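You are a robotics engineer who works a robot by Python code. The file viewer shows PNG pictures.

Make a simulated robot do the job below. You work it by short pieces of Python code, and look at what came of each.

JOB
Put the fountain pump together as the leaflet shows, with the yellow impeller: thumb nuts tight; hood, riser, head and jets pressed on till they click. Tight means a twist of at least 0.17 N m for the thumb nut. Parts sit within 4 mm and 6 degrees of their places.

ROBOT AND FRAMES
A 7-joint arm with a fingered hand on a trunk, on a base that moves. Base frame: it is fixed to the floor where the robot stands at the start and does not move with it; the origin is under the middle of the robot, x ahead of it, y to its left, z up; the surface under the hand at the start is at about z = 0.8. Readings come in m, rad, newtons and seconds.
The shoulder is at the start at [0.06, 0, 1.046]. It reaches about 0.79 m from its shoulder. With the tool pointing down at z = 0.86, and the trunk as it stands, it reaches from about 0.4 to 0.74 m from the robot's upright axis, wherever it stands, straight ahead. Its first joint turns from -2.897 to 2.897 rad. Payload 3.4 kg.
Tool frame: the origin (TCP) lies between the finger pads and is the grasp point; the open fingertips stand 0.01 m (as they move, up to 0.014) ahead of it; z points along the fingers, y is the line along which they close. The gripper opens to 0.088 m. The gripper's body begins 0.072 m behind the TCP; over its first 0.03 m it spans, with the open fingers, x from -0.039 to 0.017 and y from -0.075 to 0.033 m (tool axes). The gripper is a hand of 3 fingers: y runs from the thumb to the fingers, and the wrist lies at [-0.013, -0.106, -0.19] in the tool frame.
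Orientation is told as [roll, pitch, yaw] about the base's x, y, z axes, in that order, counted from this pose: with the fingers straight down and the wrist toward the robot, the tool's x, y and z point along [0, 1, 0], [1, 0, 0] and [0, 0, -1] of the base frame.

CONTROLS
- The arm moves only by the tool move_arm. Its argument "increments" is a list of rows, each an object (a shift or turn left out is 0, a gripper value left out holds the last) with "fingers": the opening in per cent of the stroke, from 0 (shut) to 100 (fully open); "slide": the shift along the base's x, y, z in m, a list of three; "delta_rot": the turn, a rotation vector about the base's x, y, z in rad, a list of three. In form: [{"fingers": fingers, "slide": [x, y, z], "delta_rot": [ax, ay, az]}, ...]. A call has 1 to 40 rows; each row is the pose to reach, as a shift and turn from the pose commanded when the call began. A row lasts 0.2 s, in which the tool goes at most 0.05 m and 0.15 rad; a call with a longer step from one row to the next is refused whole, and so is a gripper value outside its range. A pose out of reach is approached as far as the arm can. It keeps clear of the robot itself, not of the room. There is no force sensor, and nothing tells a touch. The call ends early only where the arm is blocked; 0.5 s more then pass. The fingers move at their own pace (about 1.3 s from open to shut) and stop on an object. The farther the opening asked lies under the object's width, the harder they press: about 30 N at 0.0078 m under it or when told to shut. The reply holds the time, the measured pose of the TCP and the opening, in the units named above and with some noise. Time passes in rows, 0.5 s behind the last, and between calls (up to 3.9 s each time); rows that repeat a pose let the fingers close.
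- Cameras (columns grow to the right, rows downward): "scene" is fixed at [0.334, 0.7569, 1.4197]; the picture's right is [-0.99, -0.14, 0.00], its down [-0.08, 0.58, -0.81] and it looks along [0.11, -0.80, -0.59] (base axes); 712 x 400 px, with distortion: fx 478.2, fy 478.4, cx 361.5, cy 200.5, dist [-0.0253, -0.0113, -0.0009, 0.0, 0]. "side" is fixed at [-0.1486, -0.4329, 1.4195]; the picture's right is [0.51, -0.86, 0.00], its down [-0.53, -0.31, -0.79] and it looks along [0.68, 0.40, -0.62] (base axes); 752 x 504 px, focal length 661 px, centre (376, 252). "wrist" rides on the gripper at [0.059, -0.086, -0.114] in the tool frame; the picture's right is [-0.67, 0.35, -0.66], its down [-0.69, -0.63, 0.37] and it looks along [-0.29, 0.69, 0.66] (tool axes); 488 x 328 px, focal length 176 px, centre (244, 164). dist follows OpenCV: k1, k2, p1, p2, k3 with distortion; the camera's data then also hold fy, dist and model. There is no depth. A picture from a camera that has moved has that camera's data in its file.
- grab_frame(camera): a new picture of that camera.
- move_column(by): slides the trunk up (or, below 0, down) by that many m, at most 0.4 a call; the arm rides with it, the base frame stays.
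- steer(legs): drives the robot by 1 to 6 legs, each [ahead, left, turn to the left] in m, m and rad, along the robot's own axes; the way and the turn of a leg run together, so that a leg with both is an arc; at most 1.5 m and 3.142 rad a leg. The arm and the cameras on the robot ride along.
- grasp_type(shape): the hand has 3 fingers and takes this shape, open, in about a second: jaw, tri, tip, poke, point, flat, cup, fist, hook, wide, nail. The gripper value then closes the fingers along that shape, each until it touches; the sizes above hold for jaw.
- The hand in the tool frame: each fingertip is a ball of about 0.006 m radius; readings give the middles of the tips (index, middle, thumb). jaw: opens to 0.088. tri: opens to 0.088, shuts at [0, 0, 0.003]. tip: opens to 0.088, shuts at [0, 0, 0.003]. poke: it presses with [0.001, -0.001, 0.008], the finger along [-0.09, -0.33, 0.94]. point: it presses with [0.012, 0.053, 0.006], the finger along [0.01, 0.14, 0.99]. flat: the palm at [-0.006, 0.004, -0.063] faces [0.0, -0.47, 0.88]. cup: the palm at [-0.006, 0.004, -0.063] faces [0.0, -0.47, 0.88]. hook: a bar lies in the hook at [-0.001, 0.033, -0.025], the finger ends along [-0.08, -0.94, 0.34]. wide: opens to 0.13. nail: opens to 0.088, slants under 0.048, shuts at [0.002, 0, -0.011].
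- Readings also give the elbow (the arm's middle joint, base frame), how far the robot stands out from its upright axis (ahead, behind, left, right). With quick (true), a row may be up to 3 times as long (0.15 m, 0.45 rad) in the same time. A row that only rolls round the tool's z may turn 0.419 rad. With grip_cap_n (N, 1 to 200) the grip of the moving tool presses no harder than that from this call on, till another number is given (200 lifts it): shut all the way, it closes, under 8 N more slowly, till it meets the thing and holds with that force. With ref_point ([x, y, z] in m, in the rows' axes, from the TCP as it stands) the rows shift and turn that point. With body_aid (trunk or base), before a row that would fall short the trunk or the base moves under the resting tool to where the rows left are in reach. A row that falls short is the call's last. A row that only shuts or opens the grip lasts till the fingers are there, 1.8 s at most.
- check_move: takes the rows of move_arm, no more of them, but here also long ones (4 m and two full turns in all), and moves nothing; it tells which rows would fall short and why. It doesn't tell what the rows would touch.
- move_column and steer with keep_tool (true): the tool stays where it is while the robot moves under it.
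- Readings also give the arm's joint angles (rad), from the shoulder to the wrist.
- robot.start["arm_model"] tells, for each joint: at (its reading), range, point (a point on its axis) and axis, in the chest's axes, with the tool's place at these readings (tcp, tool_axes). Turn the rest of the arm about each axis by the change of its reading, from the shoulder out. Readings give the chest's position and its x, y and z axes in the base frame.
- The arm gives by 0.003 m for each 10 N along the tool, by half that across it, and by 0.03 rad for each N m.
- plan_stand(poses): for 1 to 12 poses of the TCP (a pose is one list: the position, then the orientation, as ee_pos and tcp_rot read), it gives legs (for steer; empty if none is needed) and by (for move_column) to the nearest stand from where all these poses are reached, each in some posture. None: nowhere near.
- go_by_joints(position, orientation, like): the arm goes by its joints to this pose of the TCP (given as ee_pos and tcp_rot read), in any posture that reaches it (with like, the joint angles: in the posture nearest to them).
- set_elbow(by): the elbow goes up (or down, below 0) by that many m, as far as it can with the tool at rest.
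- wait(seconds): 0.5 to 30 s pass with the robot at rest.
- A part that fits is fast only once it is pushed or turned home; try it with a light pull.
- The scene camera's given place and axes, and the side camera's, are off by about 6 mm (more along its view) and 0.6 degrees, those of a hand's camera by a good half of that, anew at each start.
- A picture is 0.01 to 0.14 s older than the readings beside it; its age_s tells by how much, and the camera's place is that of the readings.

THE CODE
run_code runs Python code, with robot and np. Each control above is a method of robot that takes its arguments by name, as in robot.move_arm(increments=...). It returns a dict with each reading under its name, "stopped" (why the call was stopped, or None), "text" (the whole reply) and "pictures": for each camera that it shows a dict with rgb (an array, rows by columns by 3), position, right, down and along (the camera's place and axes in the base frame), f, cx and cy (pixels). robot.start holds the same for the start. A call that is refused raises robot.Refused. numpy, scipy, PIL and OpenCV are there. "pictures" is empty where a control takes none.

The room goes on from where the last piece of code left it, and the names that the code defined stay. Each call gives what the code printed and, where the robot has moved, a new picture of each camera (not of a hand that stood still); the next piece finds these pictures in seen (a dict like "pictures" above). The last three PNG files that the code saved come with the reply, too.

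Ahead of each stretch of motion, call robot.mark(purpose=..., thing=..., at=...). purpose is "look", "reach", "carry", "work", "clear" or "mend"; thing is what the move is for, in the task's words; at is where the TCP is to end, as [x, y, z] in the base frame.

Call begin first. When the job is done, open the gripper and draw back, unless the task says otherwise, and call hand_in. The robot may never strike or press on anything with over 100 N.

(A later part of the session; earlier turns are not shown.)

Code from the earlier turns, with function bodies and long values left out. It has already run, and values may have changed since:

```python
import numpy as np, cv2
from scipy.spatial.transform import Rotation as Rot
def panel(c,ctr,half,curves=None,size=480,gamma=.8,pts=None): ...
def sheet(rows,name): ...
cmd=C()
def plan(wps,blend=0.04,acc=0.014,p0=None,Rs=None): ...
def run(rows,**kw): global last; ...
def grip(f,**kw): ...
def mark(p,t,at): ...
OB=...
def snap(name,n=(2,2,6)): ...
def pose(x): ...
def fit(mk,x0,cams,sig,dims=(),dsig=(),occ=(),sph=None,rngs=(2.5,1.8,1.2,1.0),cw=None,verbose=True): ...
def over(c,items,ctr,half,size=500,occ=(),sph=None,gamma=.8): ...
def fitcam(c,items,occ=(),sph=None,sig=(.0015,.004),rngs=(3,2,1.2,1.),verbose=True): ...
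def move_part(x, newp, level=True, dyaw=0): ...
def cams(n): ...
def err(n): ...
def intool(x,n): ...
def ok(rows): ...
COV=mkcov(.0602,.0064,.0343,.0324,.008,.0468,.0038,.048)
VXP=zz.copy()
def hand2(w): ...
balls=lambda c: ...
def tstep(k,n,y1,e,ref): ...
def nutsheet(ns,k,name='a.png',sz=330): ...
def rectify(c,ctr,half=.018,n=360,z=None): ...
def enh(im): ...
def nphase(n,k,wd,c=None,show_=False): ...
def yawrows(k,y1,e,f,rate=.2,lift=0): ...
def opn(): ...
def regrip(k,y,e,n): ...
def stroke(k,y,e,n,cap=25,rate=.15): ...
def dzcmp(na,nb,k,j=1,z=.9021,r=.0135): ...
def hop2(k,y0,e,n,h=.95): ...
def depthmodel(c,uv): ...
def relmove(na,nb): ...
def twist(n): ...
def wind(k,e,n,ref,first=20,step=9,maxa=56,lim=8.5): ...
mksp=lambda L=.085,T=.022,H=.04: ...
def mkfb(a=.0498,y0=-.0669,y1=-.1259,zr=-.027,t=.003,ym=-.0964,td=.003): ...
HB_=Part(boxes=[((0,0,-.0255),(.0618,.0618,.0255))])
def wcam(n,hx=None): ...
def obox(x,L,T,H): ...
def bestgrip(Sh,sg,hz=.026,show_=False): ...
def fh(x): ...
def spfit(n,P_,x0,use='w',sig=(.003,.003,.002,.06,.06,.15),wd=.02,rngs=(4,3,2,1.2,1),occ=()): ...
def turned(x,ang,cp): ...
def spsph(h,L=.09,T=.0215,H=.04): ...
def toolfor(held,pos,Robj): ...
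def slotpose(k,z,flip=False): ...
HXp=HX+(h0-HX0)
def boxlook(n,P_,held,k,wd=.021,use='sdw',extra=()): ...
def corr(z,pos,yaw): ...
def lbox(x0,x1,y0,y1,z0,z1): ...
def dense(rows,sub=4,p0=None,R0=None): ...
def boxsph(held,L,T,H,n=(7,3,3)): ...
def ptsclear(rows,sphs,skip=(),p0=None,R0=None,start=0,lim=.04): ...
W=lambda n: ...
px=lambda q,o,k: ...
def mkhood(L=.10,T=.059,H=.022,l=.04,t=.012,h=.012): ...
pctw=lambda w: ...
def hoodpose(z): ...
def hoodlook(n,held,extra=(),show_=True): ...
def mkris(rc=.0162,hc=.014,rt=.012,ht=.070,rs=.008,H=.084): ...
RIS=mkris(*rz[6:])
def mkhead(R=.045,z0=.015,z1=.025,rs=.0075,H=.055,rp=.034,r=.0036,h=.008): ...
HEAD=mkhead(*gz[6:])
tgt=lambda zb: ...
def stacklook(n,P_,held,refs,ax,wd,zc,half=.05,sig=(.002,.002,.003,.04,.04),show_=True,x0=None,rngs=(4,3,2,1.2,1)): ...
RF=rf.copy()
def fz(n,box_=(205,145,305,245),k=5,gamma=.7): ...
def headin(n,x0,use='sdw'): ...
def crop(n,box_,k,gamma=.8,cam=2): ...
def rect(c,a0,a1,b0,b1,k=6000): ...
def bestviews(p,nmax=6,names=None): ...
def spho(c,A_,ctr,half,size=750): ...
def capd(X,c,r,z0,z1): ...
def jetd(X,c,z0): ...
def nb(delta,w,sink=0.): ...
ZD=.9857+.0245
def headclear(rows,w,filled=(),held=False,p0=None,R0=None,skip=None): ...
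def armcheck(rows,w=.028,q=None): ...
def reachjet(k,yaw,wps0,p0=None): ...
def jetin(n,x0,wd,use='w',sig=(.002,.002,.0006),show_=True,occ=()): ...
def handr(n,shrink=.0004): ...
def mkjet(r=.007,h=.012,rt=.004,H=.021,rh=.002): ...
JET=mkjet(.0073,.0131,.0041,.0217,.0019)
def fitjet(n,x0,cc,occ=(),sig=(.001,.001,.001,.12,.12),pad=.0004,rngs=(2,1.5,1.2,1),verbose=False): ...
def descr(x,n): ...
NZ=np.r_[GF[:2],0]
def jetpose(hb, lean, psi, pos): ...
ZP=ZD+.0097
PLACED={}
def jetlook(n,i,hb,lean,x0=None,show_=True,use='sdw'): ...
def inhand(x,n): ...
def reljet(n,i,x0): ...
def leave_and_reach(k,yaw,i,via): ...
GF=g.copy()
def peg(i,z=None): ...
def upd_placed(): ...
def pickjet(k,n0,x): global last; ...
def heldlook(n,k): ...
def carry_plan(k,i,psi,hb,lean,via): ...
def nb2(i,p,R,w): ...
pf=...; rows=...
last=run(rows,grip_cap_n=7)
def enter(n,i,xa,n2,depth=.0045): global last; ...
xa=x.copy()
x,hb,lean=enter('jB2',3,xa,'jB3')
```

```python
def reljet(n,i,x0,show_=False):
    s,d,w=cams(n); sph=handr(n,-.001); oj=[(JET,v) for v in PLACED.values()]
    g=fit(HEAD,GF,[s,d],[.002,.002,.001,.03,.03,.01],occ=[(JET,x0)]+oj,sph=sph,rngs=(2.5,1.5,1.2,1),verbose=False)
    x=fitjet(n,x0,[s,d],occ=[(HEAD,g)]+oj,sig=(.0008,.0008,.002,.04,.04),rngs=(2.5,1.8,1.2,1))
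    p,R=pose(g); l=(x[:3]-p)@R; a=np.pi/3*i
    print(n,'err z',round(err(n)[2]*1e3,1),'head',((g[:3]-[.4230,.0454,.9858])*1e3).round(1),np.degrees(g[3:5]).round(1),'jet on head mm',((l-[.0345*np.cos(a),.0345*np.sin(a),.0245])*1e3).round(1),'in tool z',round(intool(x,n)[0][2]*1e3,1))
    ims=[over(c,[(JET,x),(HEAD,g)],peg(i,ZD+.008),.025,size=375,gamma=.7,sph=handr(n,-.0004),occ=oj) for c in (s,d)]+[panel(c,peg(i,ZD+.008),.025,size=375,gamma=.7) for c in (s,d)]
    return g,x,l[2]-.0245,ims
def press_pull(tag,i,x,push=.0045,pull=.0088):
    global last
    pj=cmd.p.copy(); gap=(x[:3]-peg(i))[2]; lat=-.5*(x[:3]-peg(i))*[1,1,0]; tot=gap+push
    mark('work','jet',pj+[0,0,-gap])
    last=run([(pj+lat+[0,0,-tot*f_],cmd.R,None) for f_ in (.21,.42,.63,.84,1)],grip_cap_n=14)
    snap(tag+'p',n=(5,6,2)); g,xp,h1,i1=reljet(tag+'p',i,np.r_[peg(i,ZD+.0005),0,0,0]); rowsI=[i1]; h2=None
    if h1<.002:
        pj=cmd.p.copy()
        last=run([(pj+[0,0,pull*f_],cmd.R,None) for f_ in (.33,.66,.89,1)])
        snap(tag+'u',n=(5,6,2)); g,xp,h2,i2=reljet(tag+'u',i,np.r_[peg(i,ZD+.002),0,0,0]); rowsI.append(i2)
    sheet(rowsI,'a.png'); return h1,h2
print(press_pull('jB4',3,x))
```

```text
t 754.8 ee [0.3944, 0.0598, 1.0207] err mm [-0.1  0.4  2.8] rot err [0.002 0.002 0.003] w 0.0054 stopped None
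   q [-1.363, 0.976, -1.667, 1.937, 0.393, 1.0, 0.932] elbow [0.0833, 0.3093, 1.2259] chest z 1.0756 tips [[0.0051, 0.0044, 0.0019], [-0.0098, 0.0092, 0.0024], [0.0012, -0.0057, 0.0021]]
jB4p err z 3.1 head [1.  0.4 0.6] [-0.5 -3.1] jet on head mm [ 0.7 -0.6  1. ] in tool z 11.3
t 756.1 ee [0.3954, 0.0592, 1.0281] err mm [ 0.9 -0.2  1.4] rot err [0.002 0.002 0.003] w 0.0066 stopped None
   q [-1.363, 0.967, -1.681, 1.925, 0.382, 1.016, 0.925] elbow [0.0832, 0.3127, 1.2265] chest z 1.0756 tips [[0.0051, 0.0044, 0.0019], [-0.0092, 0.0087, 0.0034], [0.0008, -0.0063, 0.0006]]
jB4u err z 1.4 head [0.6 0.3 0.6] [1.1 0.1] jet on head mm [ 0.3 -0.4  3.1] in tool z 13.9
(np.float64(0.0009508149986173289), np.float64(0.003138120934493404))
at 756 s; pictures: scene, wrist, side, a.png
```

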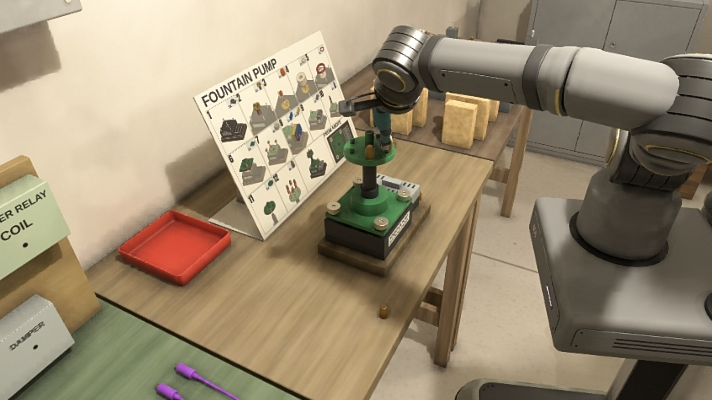

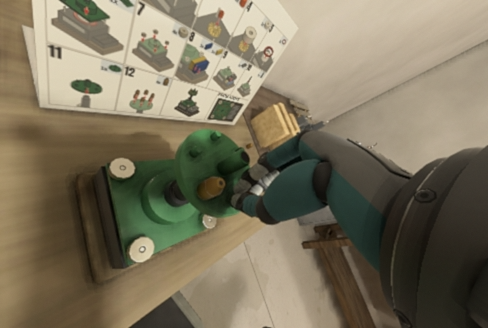

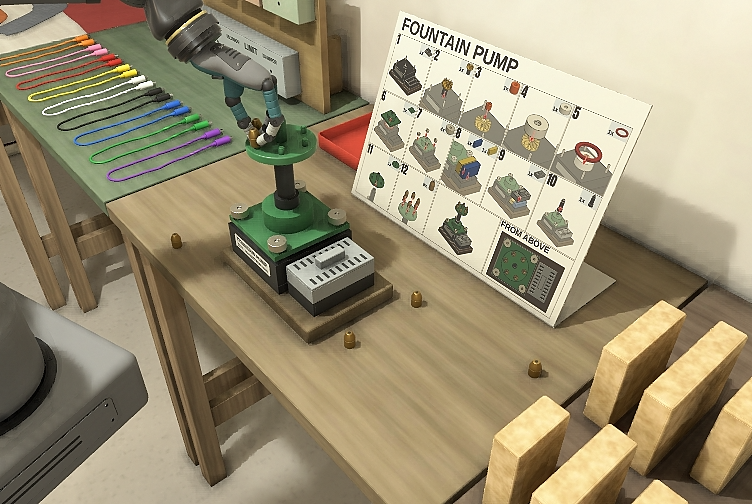

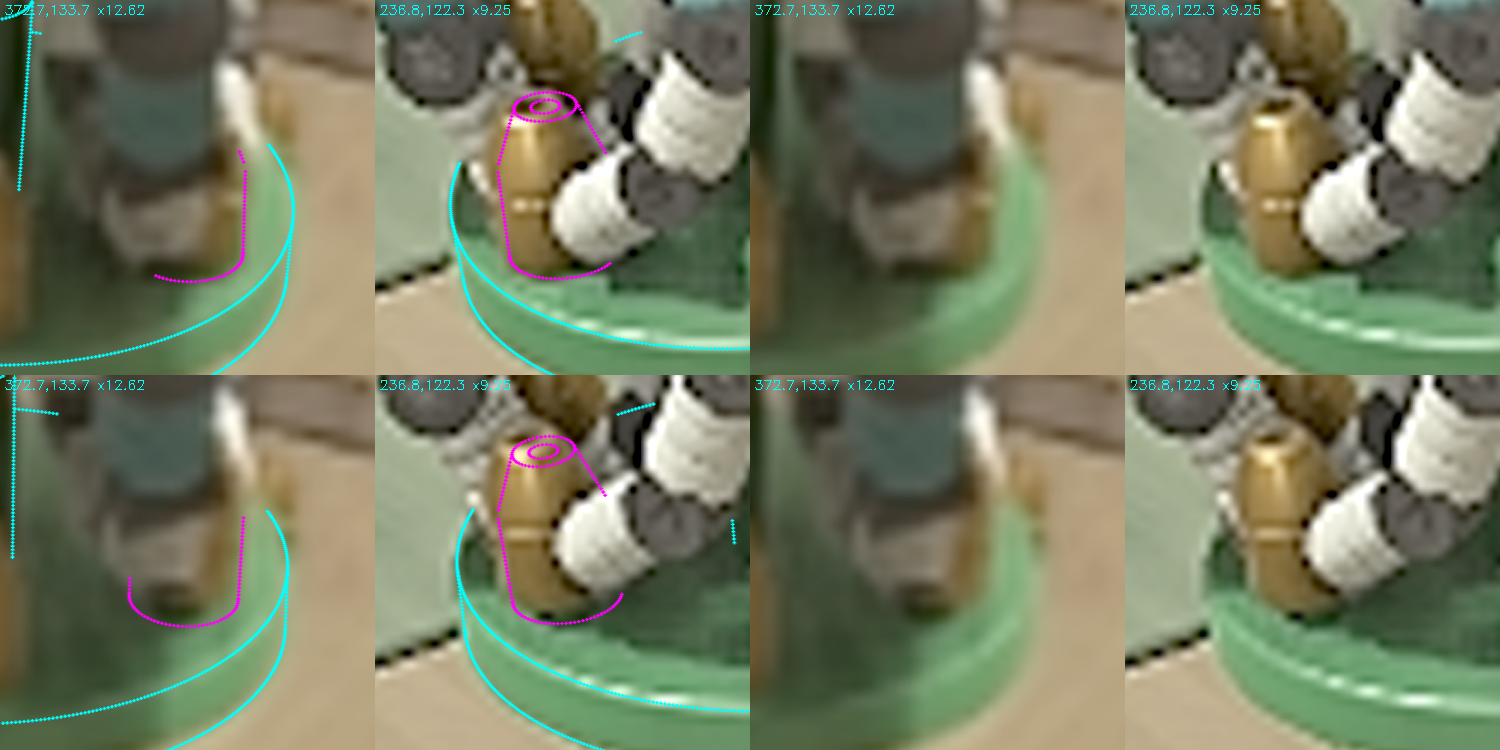

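```python
hb_,lean_=inhand(x,'jB3')
x2=jetlook('jB5',3,hb_+[-.002,-.0005,0],lean_)
print(last['fingertips'])
```

```text
err [-0.  -0.6  1.4]
cam [-0.6 -1.2  0.4  3.   3.1  0.1] n 480 med px 0.25
sd off mm [-2.  -0.1  5.5] tilt [ 2.3 -2.1] ('bottom', array([-4.7, -0.5, 11.3]), 'at tips', array([-5.6,  0.2,  2.8]), 'lean x,y deg', array([-5.9,  4.8]))
dw off mm [ 0.  -0.5  4. ] tilt [-1.5 -3.9] ('bottom', array([-2.8,  0.3, 12.7]), 'at tips', array([-3.9,  0.5,  2.8]), 'lean x,y deg', array([-6.6,  0.7]))
sw off mm [ 0.1 -0.2  4.2] tilt [-1.7 -3.1] ('bottom', array([-2.6,  0. , 12.4]), 'at tips', array([-3.6,  0.1,  2.8]), 'lean x,y deg', array([-5.8,  0.7]))
sdw off mm [ 0.1 -0.2  4.3] tilt [-1.4 -3.4] ('bottom', array([-2.6,  0. , 12.4]), 'at tips', array([-3.6,  0.2,  2.8]), 'lean x,y deg', array([-6.1,  0.9]))
[[0.0051, 0.0044, 0.0019], [-0.0092, 0.0087, 0.0034], [0.0008, -0.0063, 0.0006]]
at 756 s; pictures: a.png
```

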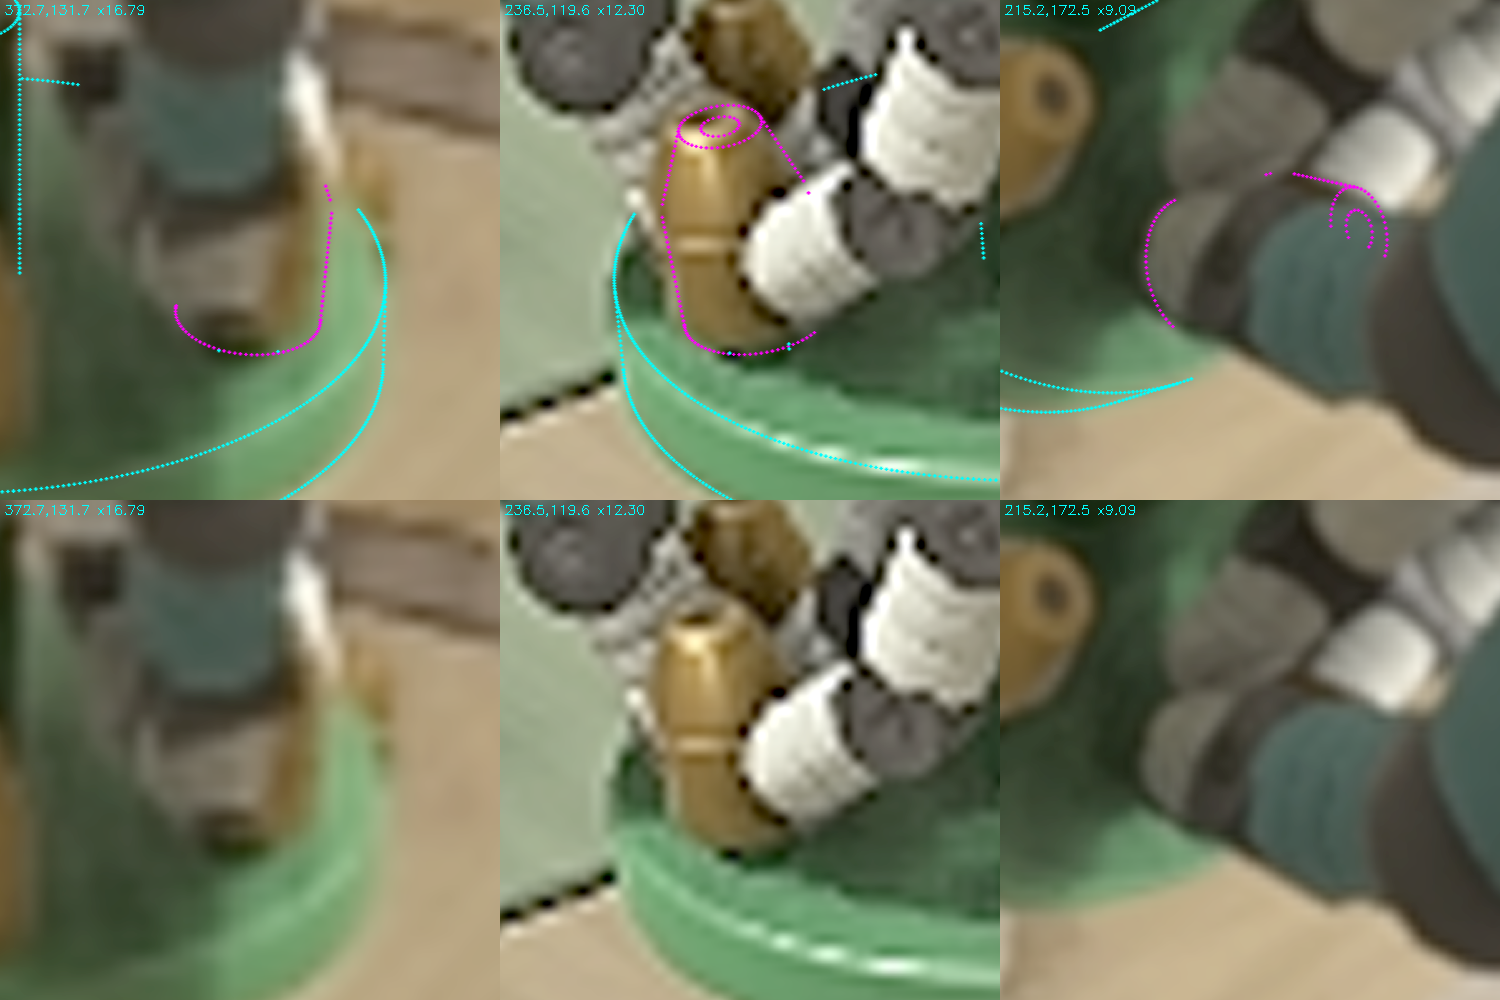

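```python
mark('mend','jet',cmd.p+[0,0,-.003])
pj=cmd.p.copy()
last=run([(pj+[0,0,-.002],cmd.R,None),(pj+cmd.R@[-.001,0,0]+[0,0,-.002],cmd.R,pctw(.020))])
s,d,w=snap('jB6',n=(5,6,6))
def freejet(n,i,wd=.02,z0=.002):
    s,d,w=cams(n); sph=handr(n,-.001); oj=[(JET,v) for j,v in PLACED.items() if j!=i]; x0=np.r_[peg(i,ZD+z0),0,0,0]
    g=fit(HEAD,GF,[s,d],[.002,.002,.001,.03,.03,.01],occ=[(JET,x0)]+oj,sph=sph,rngs=(2.5,1.5,1.2,1),verbose=False)
    w2=fitcam(w,[(HEAD,g),(COV,VXP)]+oj,[(JET,x0),(HB_,HXp),(RIS,RF)],sph,sig=(.0012,.003))
    x=fitjet(n,x0,[s,d,w2],occ=[(HEAD,g)]+oj,sig=(.0008,.0008,.002,.04,.04),rngs=(2.5,1.8,1.2,1))
    p,R=pose(g); l=(x[:3]-p)@R; a=np.pi/3*i
    print(n,'head',((g[:3]-[.4230,.0454,.9858])*1e3).round(1),np.degrees(g[3:5]).round(1),'jet on head mm',((l-[.0345*np.cos(a),.0345*np.sin(a),.0245])*1e3).round(1),np.degrees(x[3:5]).round(1),descr(x,n))
    sheet([[over(c,[(JET,x),(HEAD,g)],peg(i,ZD+.008),.025,size=500,gamma=.7,sph=handr(n,-.0004),occ=oj) for c in (s,d,w2)],[panel(c,peg(i,ZD+.008),.025,size=500,gamma=.7) for c in (s,d,w2)]],'a.png')
    return g,x
g,x=freejet('jB6',3)
```

```text
t 757.1 ee [0.3948, 0.0577, 1.0255] err mm [ 1.3 -1.4  0.7] rot err [0.002 0.002 0.003] w 0.0146 stopped None
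   q [-1.365, 0.969, -1.677, 1.93, 0.384, 1.009, 0.927] elbow [0.0832, 0.3127, 1.2265] chest z 1.0756 tips [[0.0046, 0.0093, 0.0021], [-0.0097, 0.0125, 0.0032], [0.0013, -0.0102, 0.0014]]
cam [-0.1 -0.6  0.8  0.9  1.7  0.6] n 484 med px 0.28
jB6 head [-0.1  0.4  0.7] [1.4 1.3] jet on head mm [ 0.  -0.   1.6] [-0.1 -0.4] ('bottom', array([-2.5, -0.3, 12.2]), 'at tips', array([-3.1,  0.2,  2.7]), 'lean x,y deg', array([-3.6,  3. ]))
at 757 s; pictures: scene, wrist, side, a.png
```

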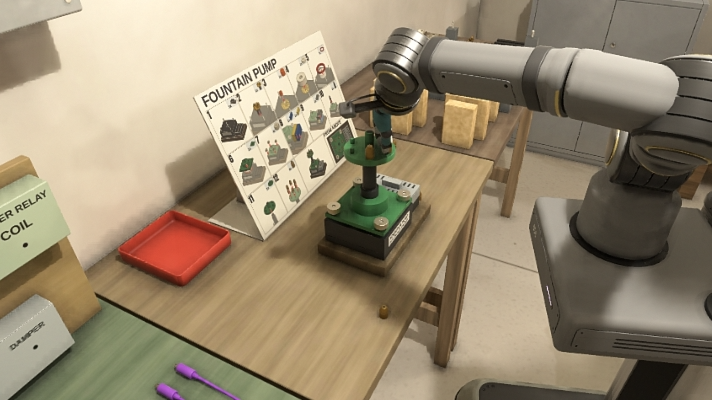

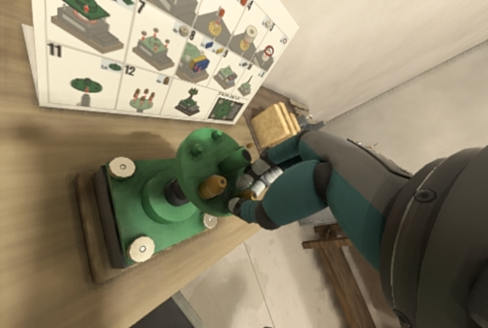

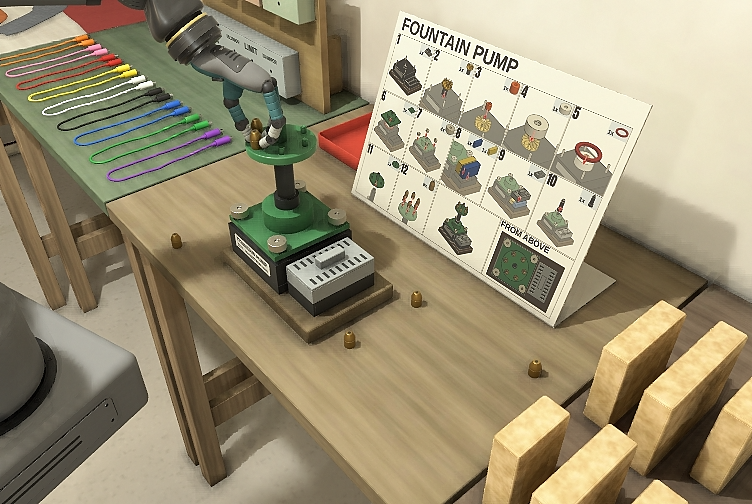

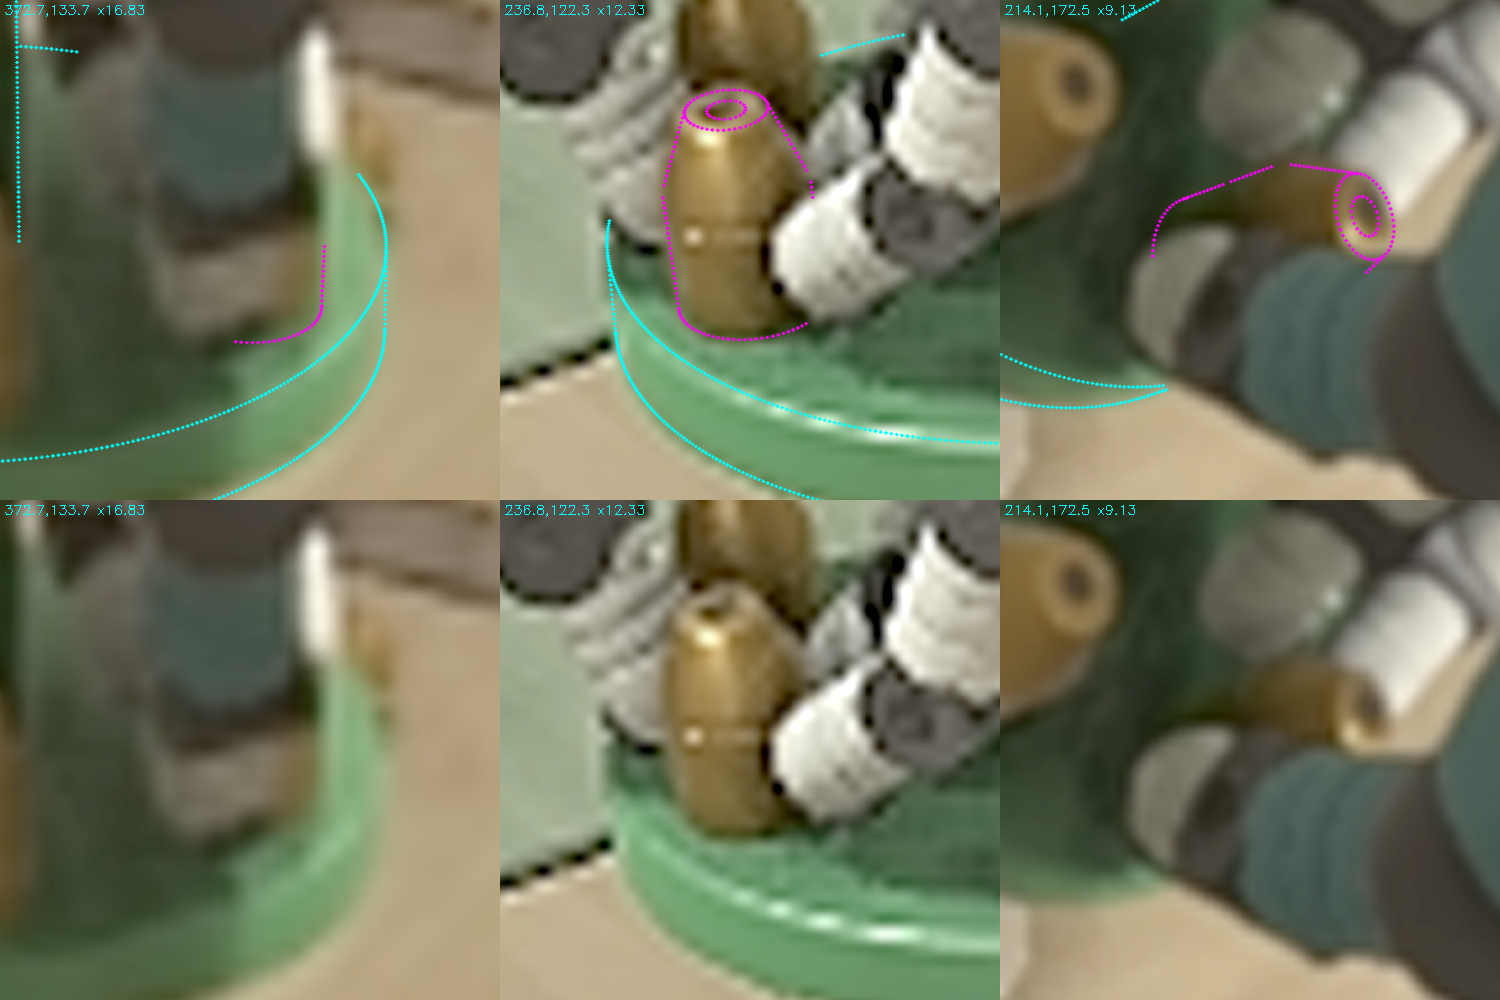

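```python
GF=g.copy(); upd_placed()
e=err('jB6')
p1,R1=jetpose(np.array([-.0018,-.0006,.0124]),np.radians([0,4]),-76,x[:3]); p1=p1-e
print((p1-cmd.p)*1e3,[nb2(3,p1+e,R1,w_) for w_ in (.009,.021)])
last=run([(p1,R1,None),(p1,R1,None)])
last=grip(0,grip_cap_n=7)
pj=cmd.p.copy()
last=run(plan([dict(p=pj+[0,0,.0105],v=.005)]))
hb=np.array([-.003,-.0003,.0124]); lean=np.radians([-1,4])
x=jetlook('jB7',3,hb,lean)
```

```text
[-1.2817 -0.5329  0.4242] [{'stem': 6.9, 'P2': 15.6, 'P4': 8.1}, {'stem': 7.4, 'P2': 15.3, 'P4': 6.4}]
t 757.9 ee [0.3915, 0.0582, 1.0265] err mm [-0.7 -0.4  1.3] rot err [-0.     0.001  0.002] w 0.0213 stopped None
   q [-1.407, 0.981, -1.707, 1.979, 0.403, 0.97, 0.96] elbow [0.0775, 0.3136, 1.2229] chest z 1.0756 tips [[0.0058, 0.0152, 0.0028], [-0.0091, 0.0162, 0.0031], [0.0003, -0.0155, 0.0019]]
t 759.1 ee [0.3916, 0.0584, 1.0262] err mm [-0.6 -0.2  1. ] rot err [-0.     0.001  0.002] w 0.0101 stopped None
   q [-1.407, 0.981, -1.707, 1.979, 0.403, 0.97, 0.96] elbow [0.0775, 0.3136, 1.2229] chest z 1.0755 tips [[0.005, 0.0092, 0.0027], [-0.0093, 0.0088, 0.0031], [-0.0006, -0.0105, 0.0028]]
t 760.2 ee [0.392, 0.0576, 1.0349] err mm [-0.2 -1.  -0.8] rot err [-0.     0.001  0.002] w 0.0084 stopped None
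   q [-1.414, 0.972, -1.73, 1.967, 0.391, 0.991, 0.953] elbow [0.0743, 0.3141, 1.2301] chest z 1.0755 tips [[0.0064, 0.0101, 0.0028], [-0.0091, 0.0094, 0.0043], [-0.0006, -0.0105, 0.0028]]
err [-0.6  0.1 -0.2]
cam [-0.2 -0.4  1.1  0.2 -0.4  1.5] n 466 med px 0.28
sd off mm [-1.7 -0.9 12. ] tilt [0.3 0.2] ('bottom', array([-2.3,  0.4, 11.6]), 'at tips', array([-2.3,  1.1,  2.7]), 'lean x,y deg', array([0.1, 4.4]))
dw off mm [-1.2 -0.5 11.5] tilt [-0.6  0.1] ('bottom', array([-1.7,  0.1, 12.1]), 'at tips', array([-1.7,  0.7,  2.7]), 'lean x,y deg', array([0.2, 3.5]))
sw off mm [-1.3 -0.4 11.1] tilt [ 0.  -1.5] ('bottom', array([-1.8, -0.1, 12.4]), 'at tips', array([-2.1,  0.6,  2.7]), 'lean x,y deg', array([-1.5,  3.7]))
sdw off mm [-1.2 -0.5 11.5] tilt [-0.6  0.1] ('bottom', array([-1.7,  0.1, 12. ]), 'at tips', array([-1.7,  0.7,  2.7]), 'lean x,y deg', array([0.2, 3.4]))
at 760 s; pictures: scene, wrist, side, a.png
```

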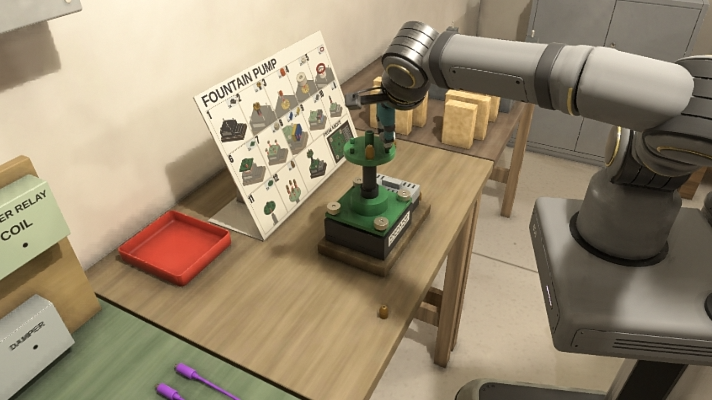

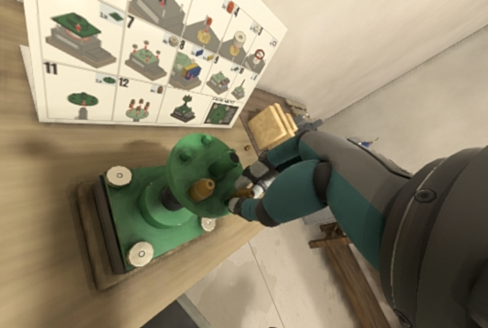

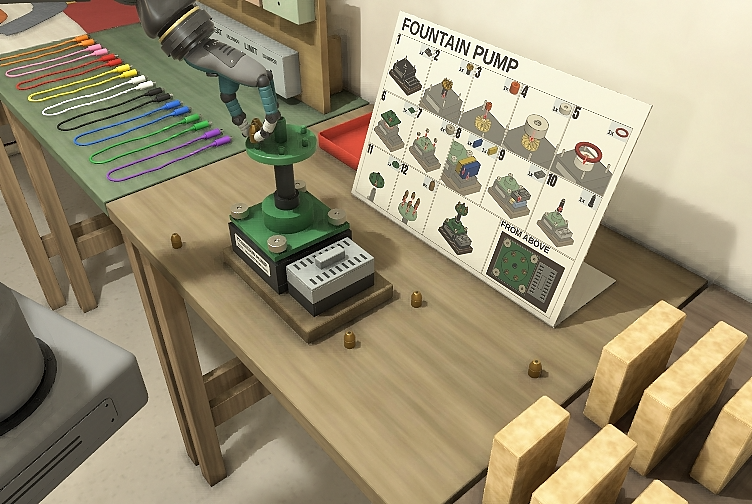

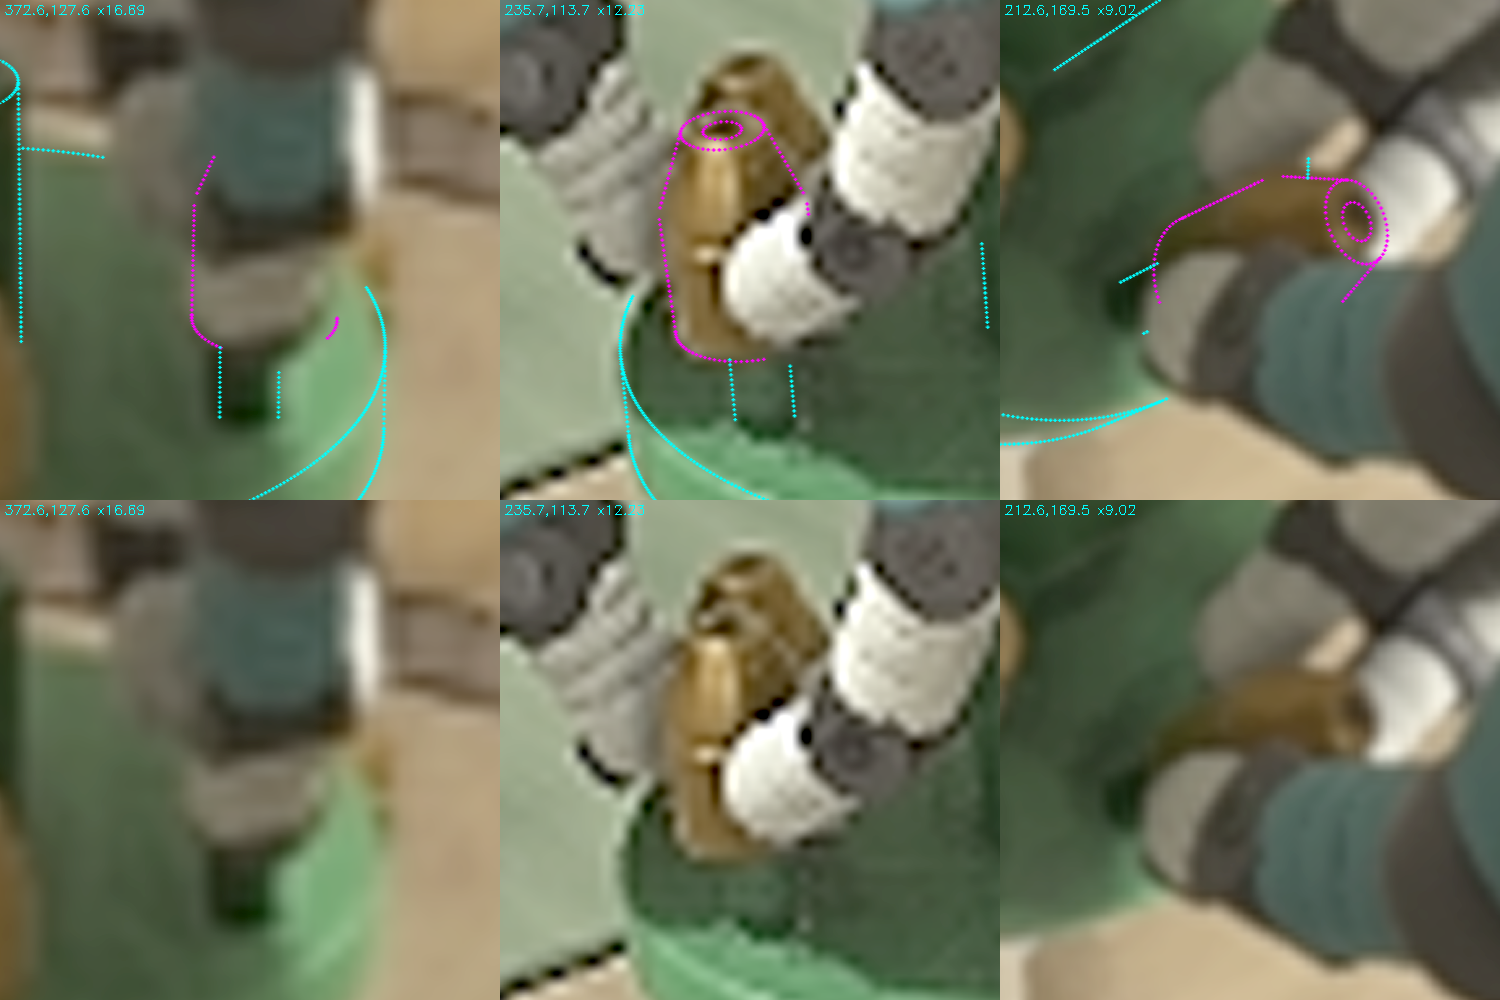

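```python
def press_pull(tag,i,x,push=.008,pull=.011,cap=12,out=.0012):
    global last
    pj=cmd.p.copy(); gap=(x[:3]-peg(i))[2]; rad=(peg(i)-NZ)*[1,1,0]; rad/=np.linalg.norm(rad)
    lat=-.5*(x[:3]-peg(i))*[1,1,0]; tot=gap+push
    mark('work','jet',pj+[0,0,-gap])
    last=run([(pj+lat+rad*out*np.clip((tot*f_-gap)/push*1.5,0,1)+[0,0,-tot*f_],cmd.R,None) for f_ in (.22,.44,.66,.86,1)],grip_cap_n=cap)
    snap(tag+'p',n=(5,6,2)); g,xp,h1,i1=reljet(tag+'p',i,np.r_[peg(i,ZD-.001)+rad*.001,0,0,0]); rowsI=[i1]; h2=None
    if h1<.0022:
        pj=cmd.p.copy()
        last=run([(pj-rad*(out+.0003)*f_+[0,0,pull*f_],cmd.R,None) for f_ in (.33,.66,.89,1)])
        snap(tag+'u',n=(5,6,2)); g,xp,h2,i2=reljet(tag+'u',i,np.r_[peg(i,ZD+.002),0,0,0]); rowsI.append(i2)
    sheet(rowsI,'a.png'); return h1,h2
pj=cmd.p+[.0009,.0004,0]
last=run([(pj,cmd.R,None)]+plan([dict(p=pj+[0,0,-.0068],v=.003)],p0=pj))
hb,lean=inhand(x,'jB7')
x=jetlook('jB8',3,hb,lean,show_=False)
if (x[:3]-peg(3))[2]<.007 and abs(intool(x,'jB8')[0][2]-hb[2])<.0015: print(press_pull('jB9',3,x))
```

```text
t 761.3 ee [0.3925, 0.0585, 1.0296] err mm [-0.6 -0.5  0.7] rot err [-0.     0.001  0.002] w 0.0084 stopped None
   q [-1.407, 0.977, -1.712, 1.972, 0.398, 0.977, 0.958] elbow [0.0746, 0.3142, 1.2272] chest z 1.0755 tips [[0.0064, 0.0101, 0.0028], [-0.0091, 0.0094, 0.0043], [-0.0006, -0.0105, 0.0028]]
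err [-0.4 -0.5  0.4]
cam [-0.3 -0.3  0.7  1.5  0.5  1.9] n 466 med px 0.26
sd off mm [-0.2 -0.6  5.5] tilt [1.2 0.5] ('bottom', array([-1.8,  0. , 11.9]), 'at tips', array([-1.8,  0.9,  2.7]), 'lean x,y deg', array([0.1, 5.3]))
dw off mm [-0.2 -0.6  5.2] tilt [0.1 2.5] ('bottom', array([-1.8,  0. , 12.1]), 'at tips', array([-1.4,  0.8,  2.7]), 'lean x,y deg', array([2.2, 4.8]))
sw off mm [ 0.3 -1.   6. ] tilt [-2.2  1.8] ('bottom', array([-1.4,  0.6, 11.4]), 'at tips', array([-1. ,  0.9,  2.7]), 'lean x,y deg', array([2.2, 2.4]))
sdw off mm [-0.2 -0.7  5.3] tilt [0.1 2.1] ('bottom', array([-1.8,  0.1, 12.1]), 'at tips', array([-1.5,  0.8,  2.7]), 'lean x,y deg', array([1.9, 4.6]))
t 762.6 ee [0.392, 0.0591, 1.0187] err mm [-0.1 -0.7  3.1] rot err [-0.007  0.001 -0.002] w 0.0072 stopped None
   q [-1.408, 0.988, -1.691, 1.99, 0.408, 0.956, 0.97] elbow [0.0771, 0.3163, 1.2216] chest z 1.0762 tips [[0.0038, 0.0079, 0.0031], [-0.0096, 0.0089, 0.0031], [0.0001, -0.0093, 0.0021]]
jB9p err z 3.8 head [0.8 0.6 0.5] [-0.4 -3.4] jet on head mm [-0.1 -0.2  0.9] in tool z 9.7
t 763.7 ee [0.3933, 0.0582, 1.0241] err mm [-0.2 -1.  -2.5] rot err [-0.002  0.004  0.002] w 0.0073 stopped None
   q [-1.403, 0.981, -1.7, 1.976, 0.403, 0.97, 0.963] elbow [0.0788, 0.3151, 1.224] chest z 1.0757 tips [[0.0044, 0.0094, 0.0036], [-0.0095, 0.0089, 0.0041], [0.0001, -0.0093, 0.0021]]
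jB9u err z -2.7 head [0.9 0.9 0.7] [1.5 1. ] jet on head mm [-0.3 -0.7  1.3] in tool z 10.8
(np.float64(0.0008991337701270141), np.float64(0.0013084671003554815))
at 764 s; pictures: scene, wrist, side, a.png
```

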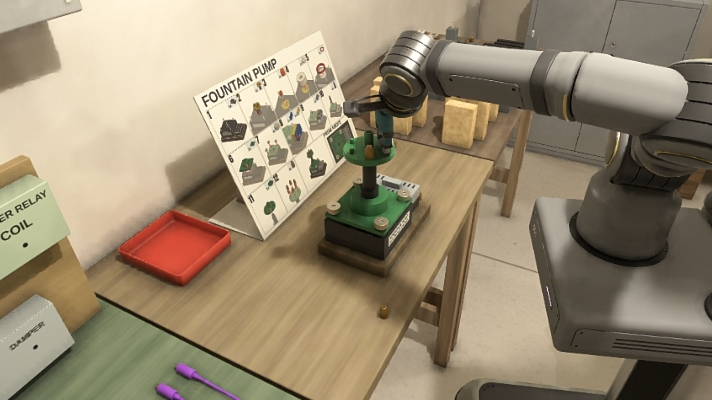

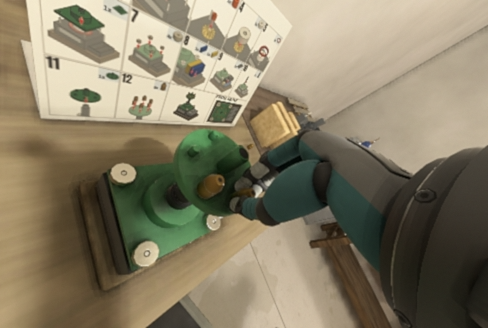

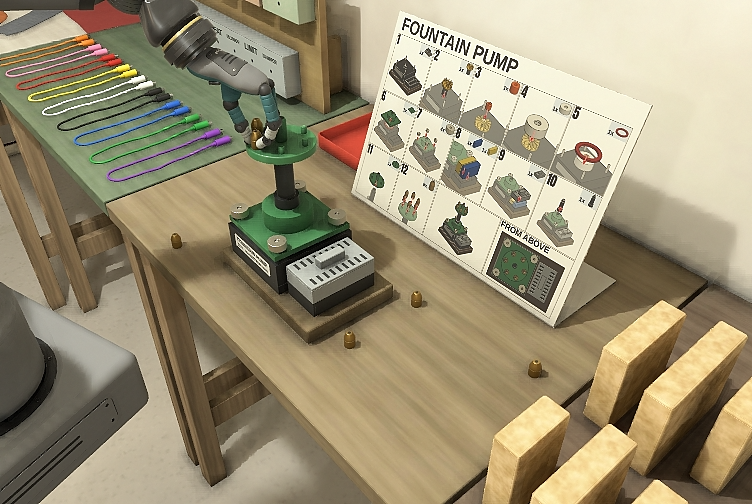

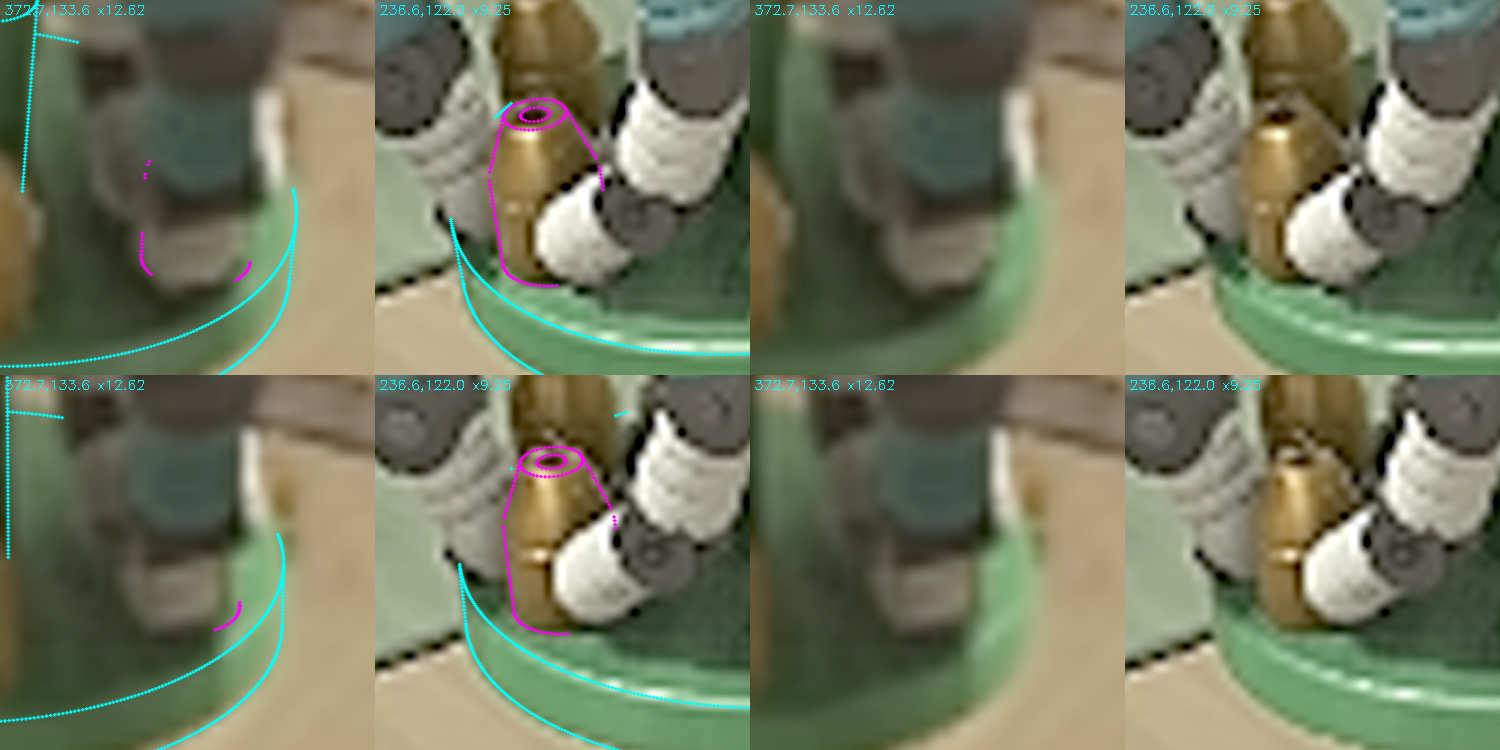

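```python
for n,js in (('k7',[]),('k9',[]),('k11',[]),('k12',[]),('jA0',[]),('jA3',[]),('jA4',[]),('jA5',[]),('jA6',[2]),('jA7',[2]),('jB0',[2]),('jB1',[2]),('jB2',[2]),('jB3',[2]),('jB4p',[2,3]),('jB4u',[2,3]),('jB6',[2,3]),('jB7',[2]),('jB8',[2]),('jB9p',[2,3]),('jB9u',[2,3])):
    s,d,w=cams(n); sph=handr(n,-.001); oj=[(JET,np.r_[peg(j,ZD+.001),0,0,0]) for j in js]
    g0=np.r_[.423,.0454,{'k7':1.0045,'k9':.9903}.get(n,.986),0,0,np.radians(-21)]
    g=fit(HEAD,g0,[s,d],[.002,.002,.001,.04,.04,.02],occ=oj,sph=sph,rngs=(3,2,1.5,1.2,1),verbose=False)
    r=fit(RIS,RF,[s,d],[.001,.001,.001,.02,.02],occ=[(COV,VXP),(HEAD,g)],rngs=(2,1.2,1),verbose=False)
    p,R=pose(g); top=p+R@[0,0,.02]
    print(n.ljust(5),'head disc ctr',((top-[.423,.0454,1.0058])*1e3).round(1),'tilt',np.degrees(g[3:]).round(1),' riser',((r[:3]-RF[:3])*1e3).round(1),np.degrees(r[3:5]).round(1))
```

```text
k7    head disc ctr [-0.5 -0.1 19. ] tilt [  0.1   1.  -18.7]  riser [-0.1 -0.1  0.2] [-0.5  0.5]
k9    head disc ctr [ 0.3 -0.5  4.6] tilt [ -0.7  -0.1 -20.2]  riser [-0.1 -0.1  0. ] [-0.2  0.4]
k11   head disc ctr [-0.1 -0.4 -0. ] tilt [  0.   -0.1 -21. ]  riser [-0.1 -0.1 -0.2] [-0.2  0.1]
k12   head disc ctr [-0.5 -0.3  0.1] tilt [  0.3  -0.5 -21.5]  riser [-0.  -0.1 -0.1] [-0.2 -0. ]
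jA0   head disc ctr [-0.1 -0.3  0.2] tilt [  0.2  -1.1 -21.4]  riser [-0.1 -0.1 -0.1] [-0.3  0.2]
jA3   head disc ctr [-0.1 -0.3  0.1] tilt [  0.2  -1.1 -21.4]  riser [-0.1 -0.1 -0.1] [-0.3  0.2]
jA4   head disc ctr [-0.3 -0.1 -0. ] tilt [  0.4  -0.5 -21. ]  riser [-0.1 -0.1  0. ] [-0.4  0.3]
jA5   head disc ctr [-0.5 -0.3  0.2] tilt [  0.4  -0.5 -21. ]  riser [-0.  -0.1  0.1] [-0.5  0.3]
jA6   head disc ctr [0.1 0.8 0.2] tilt [ -1.2   0.3 -20.7]  riser [-0. -0.  0.] [-0.4  0.3]
jA7   head disc ctr [ 0.3 -0.4  0.7] tilt [  1.3   1.1 -21.8]  riser [-0.1 -0.1 -0. ] [-0.6  0.5]
jB0   head disc ctr [ 0.4 -0.5  0.6] tilt [  1.4   0.8 -21.4]  riser [-0.  -0.2 -0.2] [-0.5  0.3]
jB1   head disc ctr [ 0.4 -0.5  0.6] tilt [  1.5   0.8 -21.3]  riser [-0.  -0.2 -0.2] [-0.5  0.3]
jB2   head disc ctr [ 0.4 -0.5  0.6] tilt [  1.5   0.9 -22. ]  riser [ 0.  -0.1 -0.3] [-0.5  0.2]
jB3   head disc ctr [ 0.4 -0.   0.6] tilt [  2.6   1.4 -20.7]  riser [ 0.  -0.1 -0.3] [-0.5  0.2]
jB4p  head disc ctr [-0.1  0.6  0.5] tilt [ -0.6  -3.1 -21.3]  riser [ 0.1 -0.1 -0.1] [-0.3  0.1]
jB4u  head disc ctr [ 0.7 -0.1  0.6] tilt [  1.    0.1 -21.6]  riser [ 0.  -0.1 -0.2] [-0.4  0.2]
jB6   head disc ctr [ 0.3 -0.   0.6] tilt [  1.4   1.4 -21.2]  riser [ 0.  -0.1 -0.2] [-0.5  0.2]
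jB7   head disc ctr [ 0.5 -0.2  0.6] tilt [  0.8   0.2 -21.5]  riser [ 0.  -0.1 -0.3] [-0.4  0.1]
jB8   head disc ctr [ 0.5 -0.   0.6] tilt [  1.2   0.5 -21. ]  riser [ 0.  -0.1 -0.3] [-0.4  0.1]
jB9p  head disc ctr [-0.4  0.7  0.5] tilt [ -0.5  -3.6 -21.6]  riser [ 0.  -0.  -0.1] [-0.3  0. ]
jB9u  head disc ctr [1.3 0.4 0.7] tilt [  1.5   0.8 -21. ]  riser [ 0.1  0.  -0.2] [-0.2  0.2]
at 764 s; pictures: none, as the robot has not moved
```

```python
mark('clear','jet',cmd.p+[0,0,.034])
z0=last['ee_pos'][2]
last=grip(pctw(.021))
print('spring back mm',(last['ee_pos'][2]-z0)*1e3)
s,d,w=snap('jB10',n=(5,6,6)); print(err('jB10'))
g,x=freejet('jB10',3)
```

```text
t 764.9 ee [0.3933, 0.0589, 1.0262] err mm [-0.2 -0.3 -0.4] rot err [-0.004  0.003  0.002] w 0.0215 stopped None
   q [-1.405, 0.979, -1.705, 1.974, 0.4, 0.972, 0.963] elbow [0.0788, 0.3151, 1.224] chest z 1.0759 tips [[0.0052, 0.0169, 0.003], [-0.0092, 0.0154, 0.0037], [-0.0005, -0.0177, 0.0017]]
spring back mm 2.0999999999999908
[-0.0004  0.0005 -0.0003]
cam [ 0.2 -0.1  0.6 -2.5 -0.3  1.4] n 459 med px 0.29
jB10 head [1.  1.  0.7] [1.5 0.7] jet on head mm [-0.2 -0.5  1.2] [0.4 2.4] ('bottom', array([-1.7,  0.6, 13.6]), 'at tips', array([-1.3,  1.6,  2.8]), 'lean x,y deg', array([2.1, 5.1]))
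at 765 s; pictures: scene, wrist, side, a.png
```

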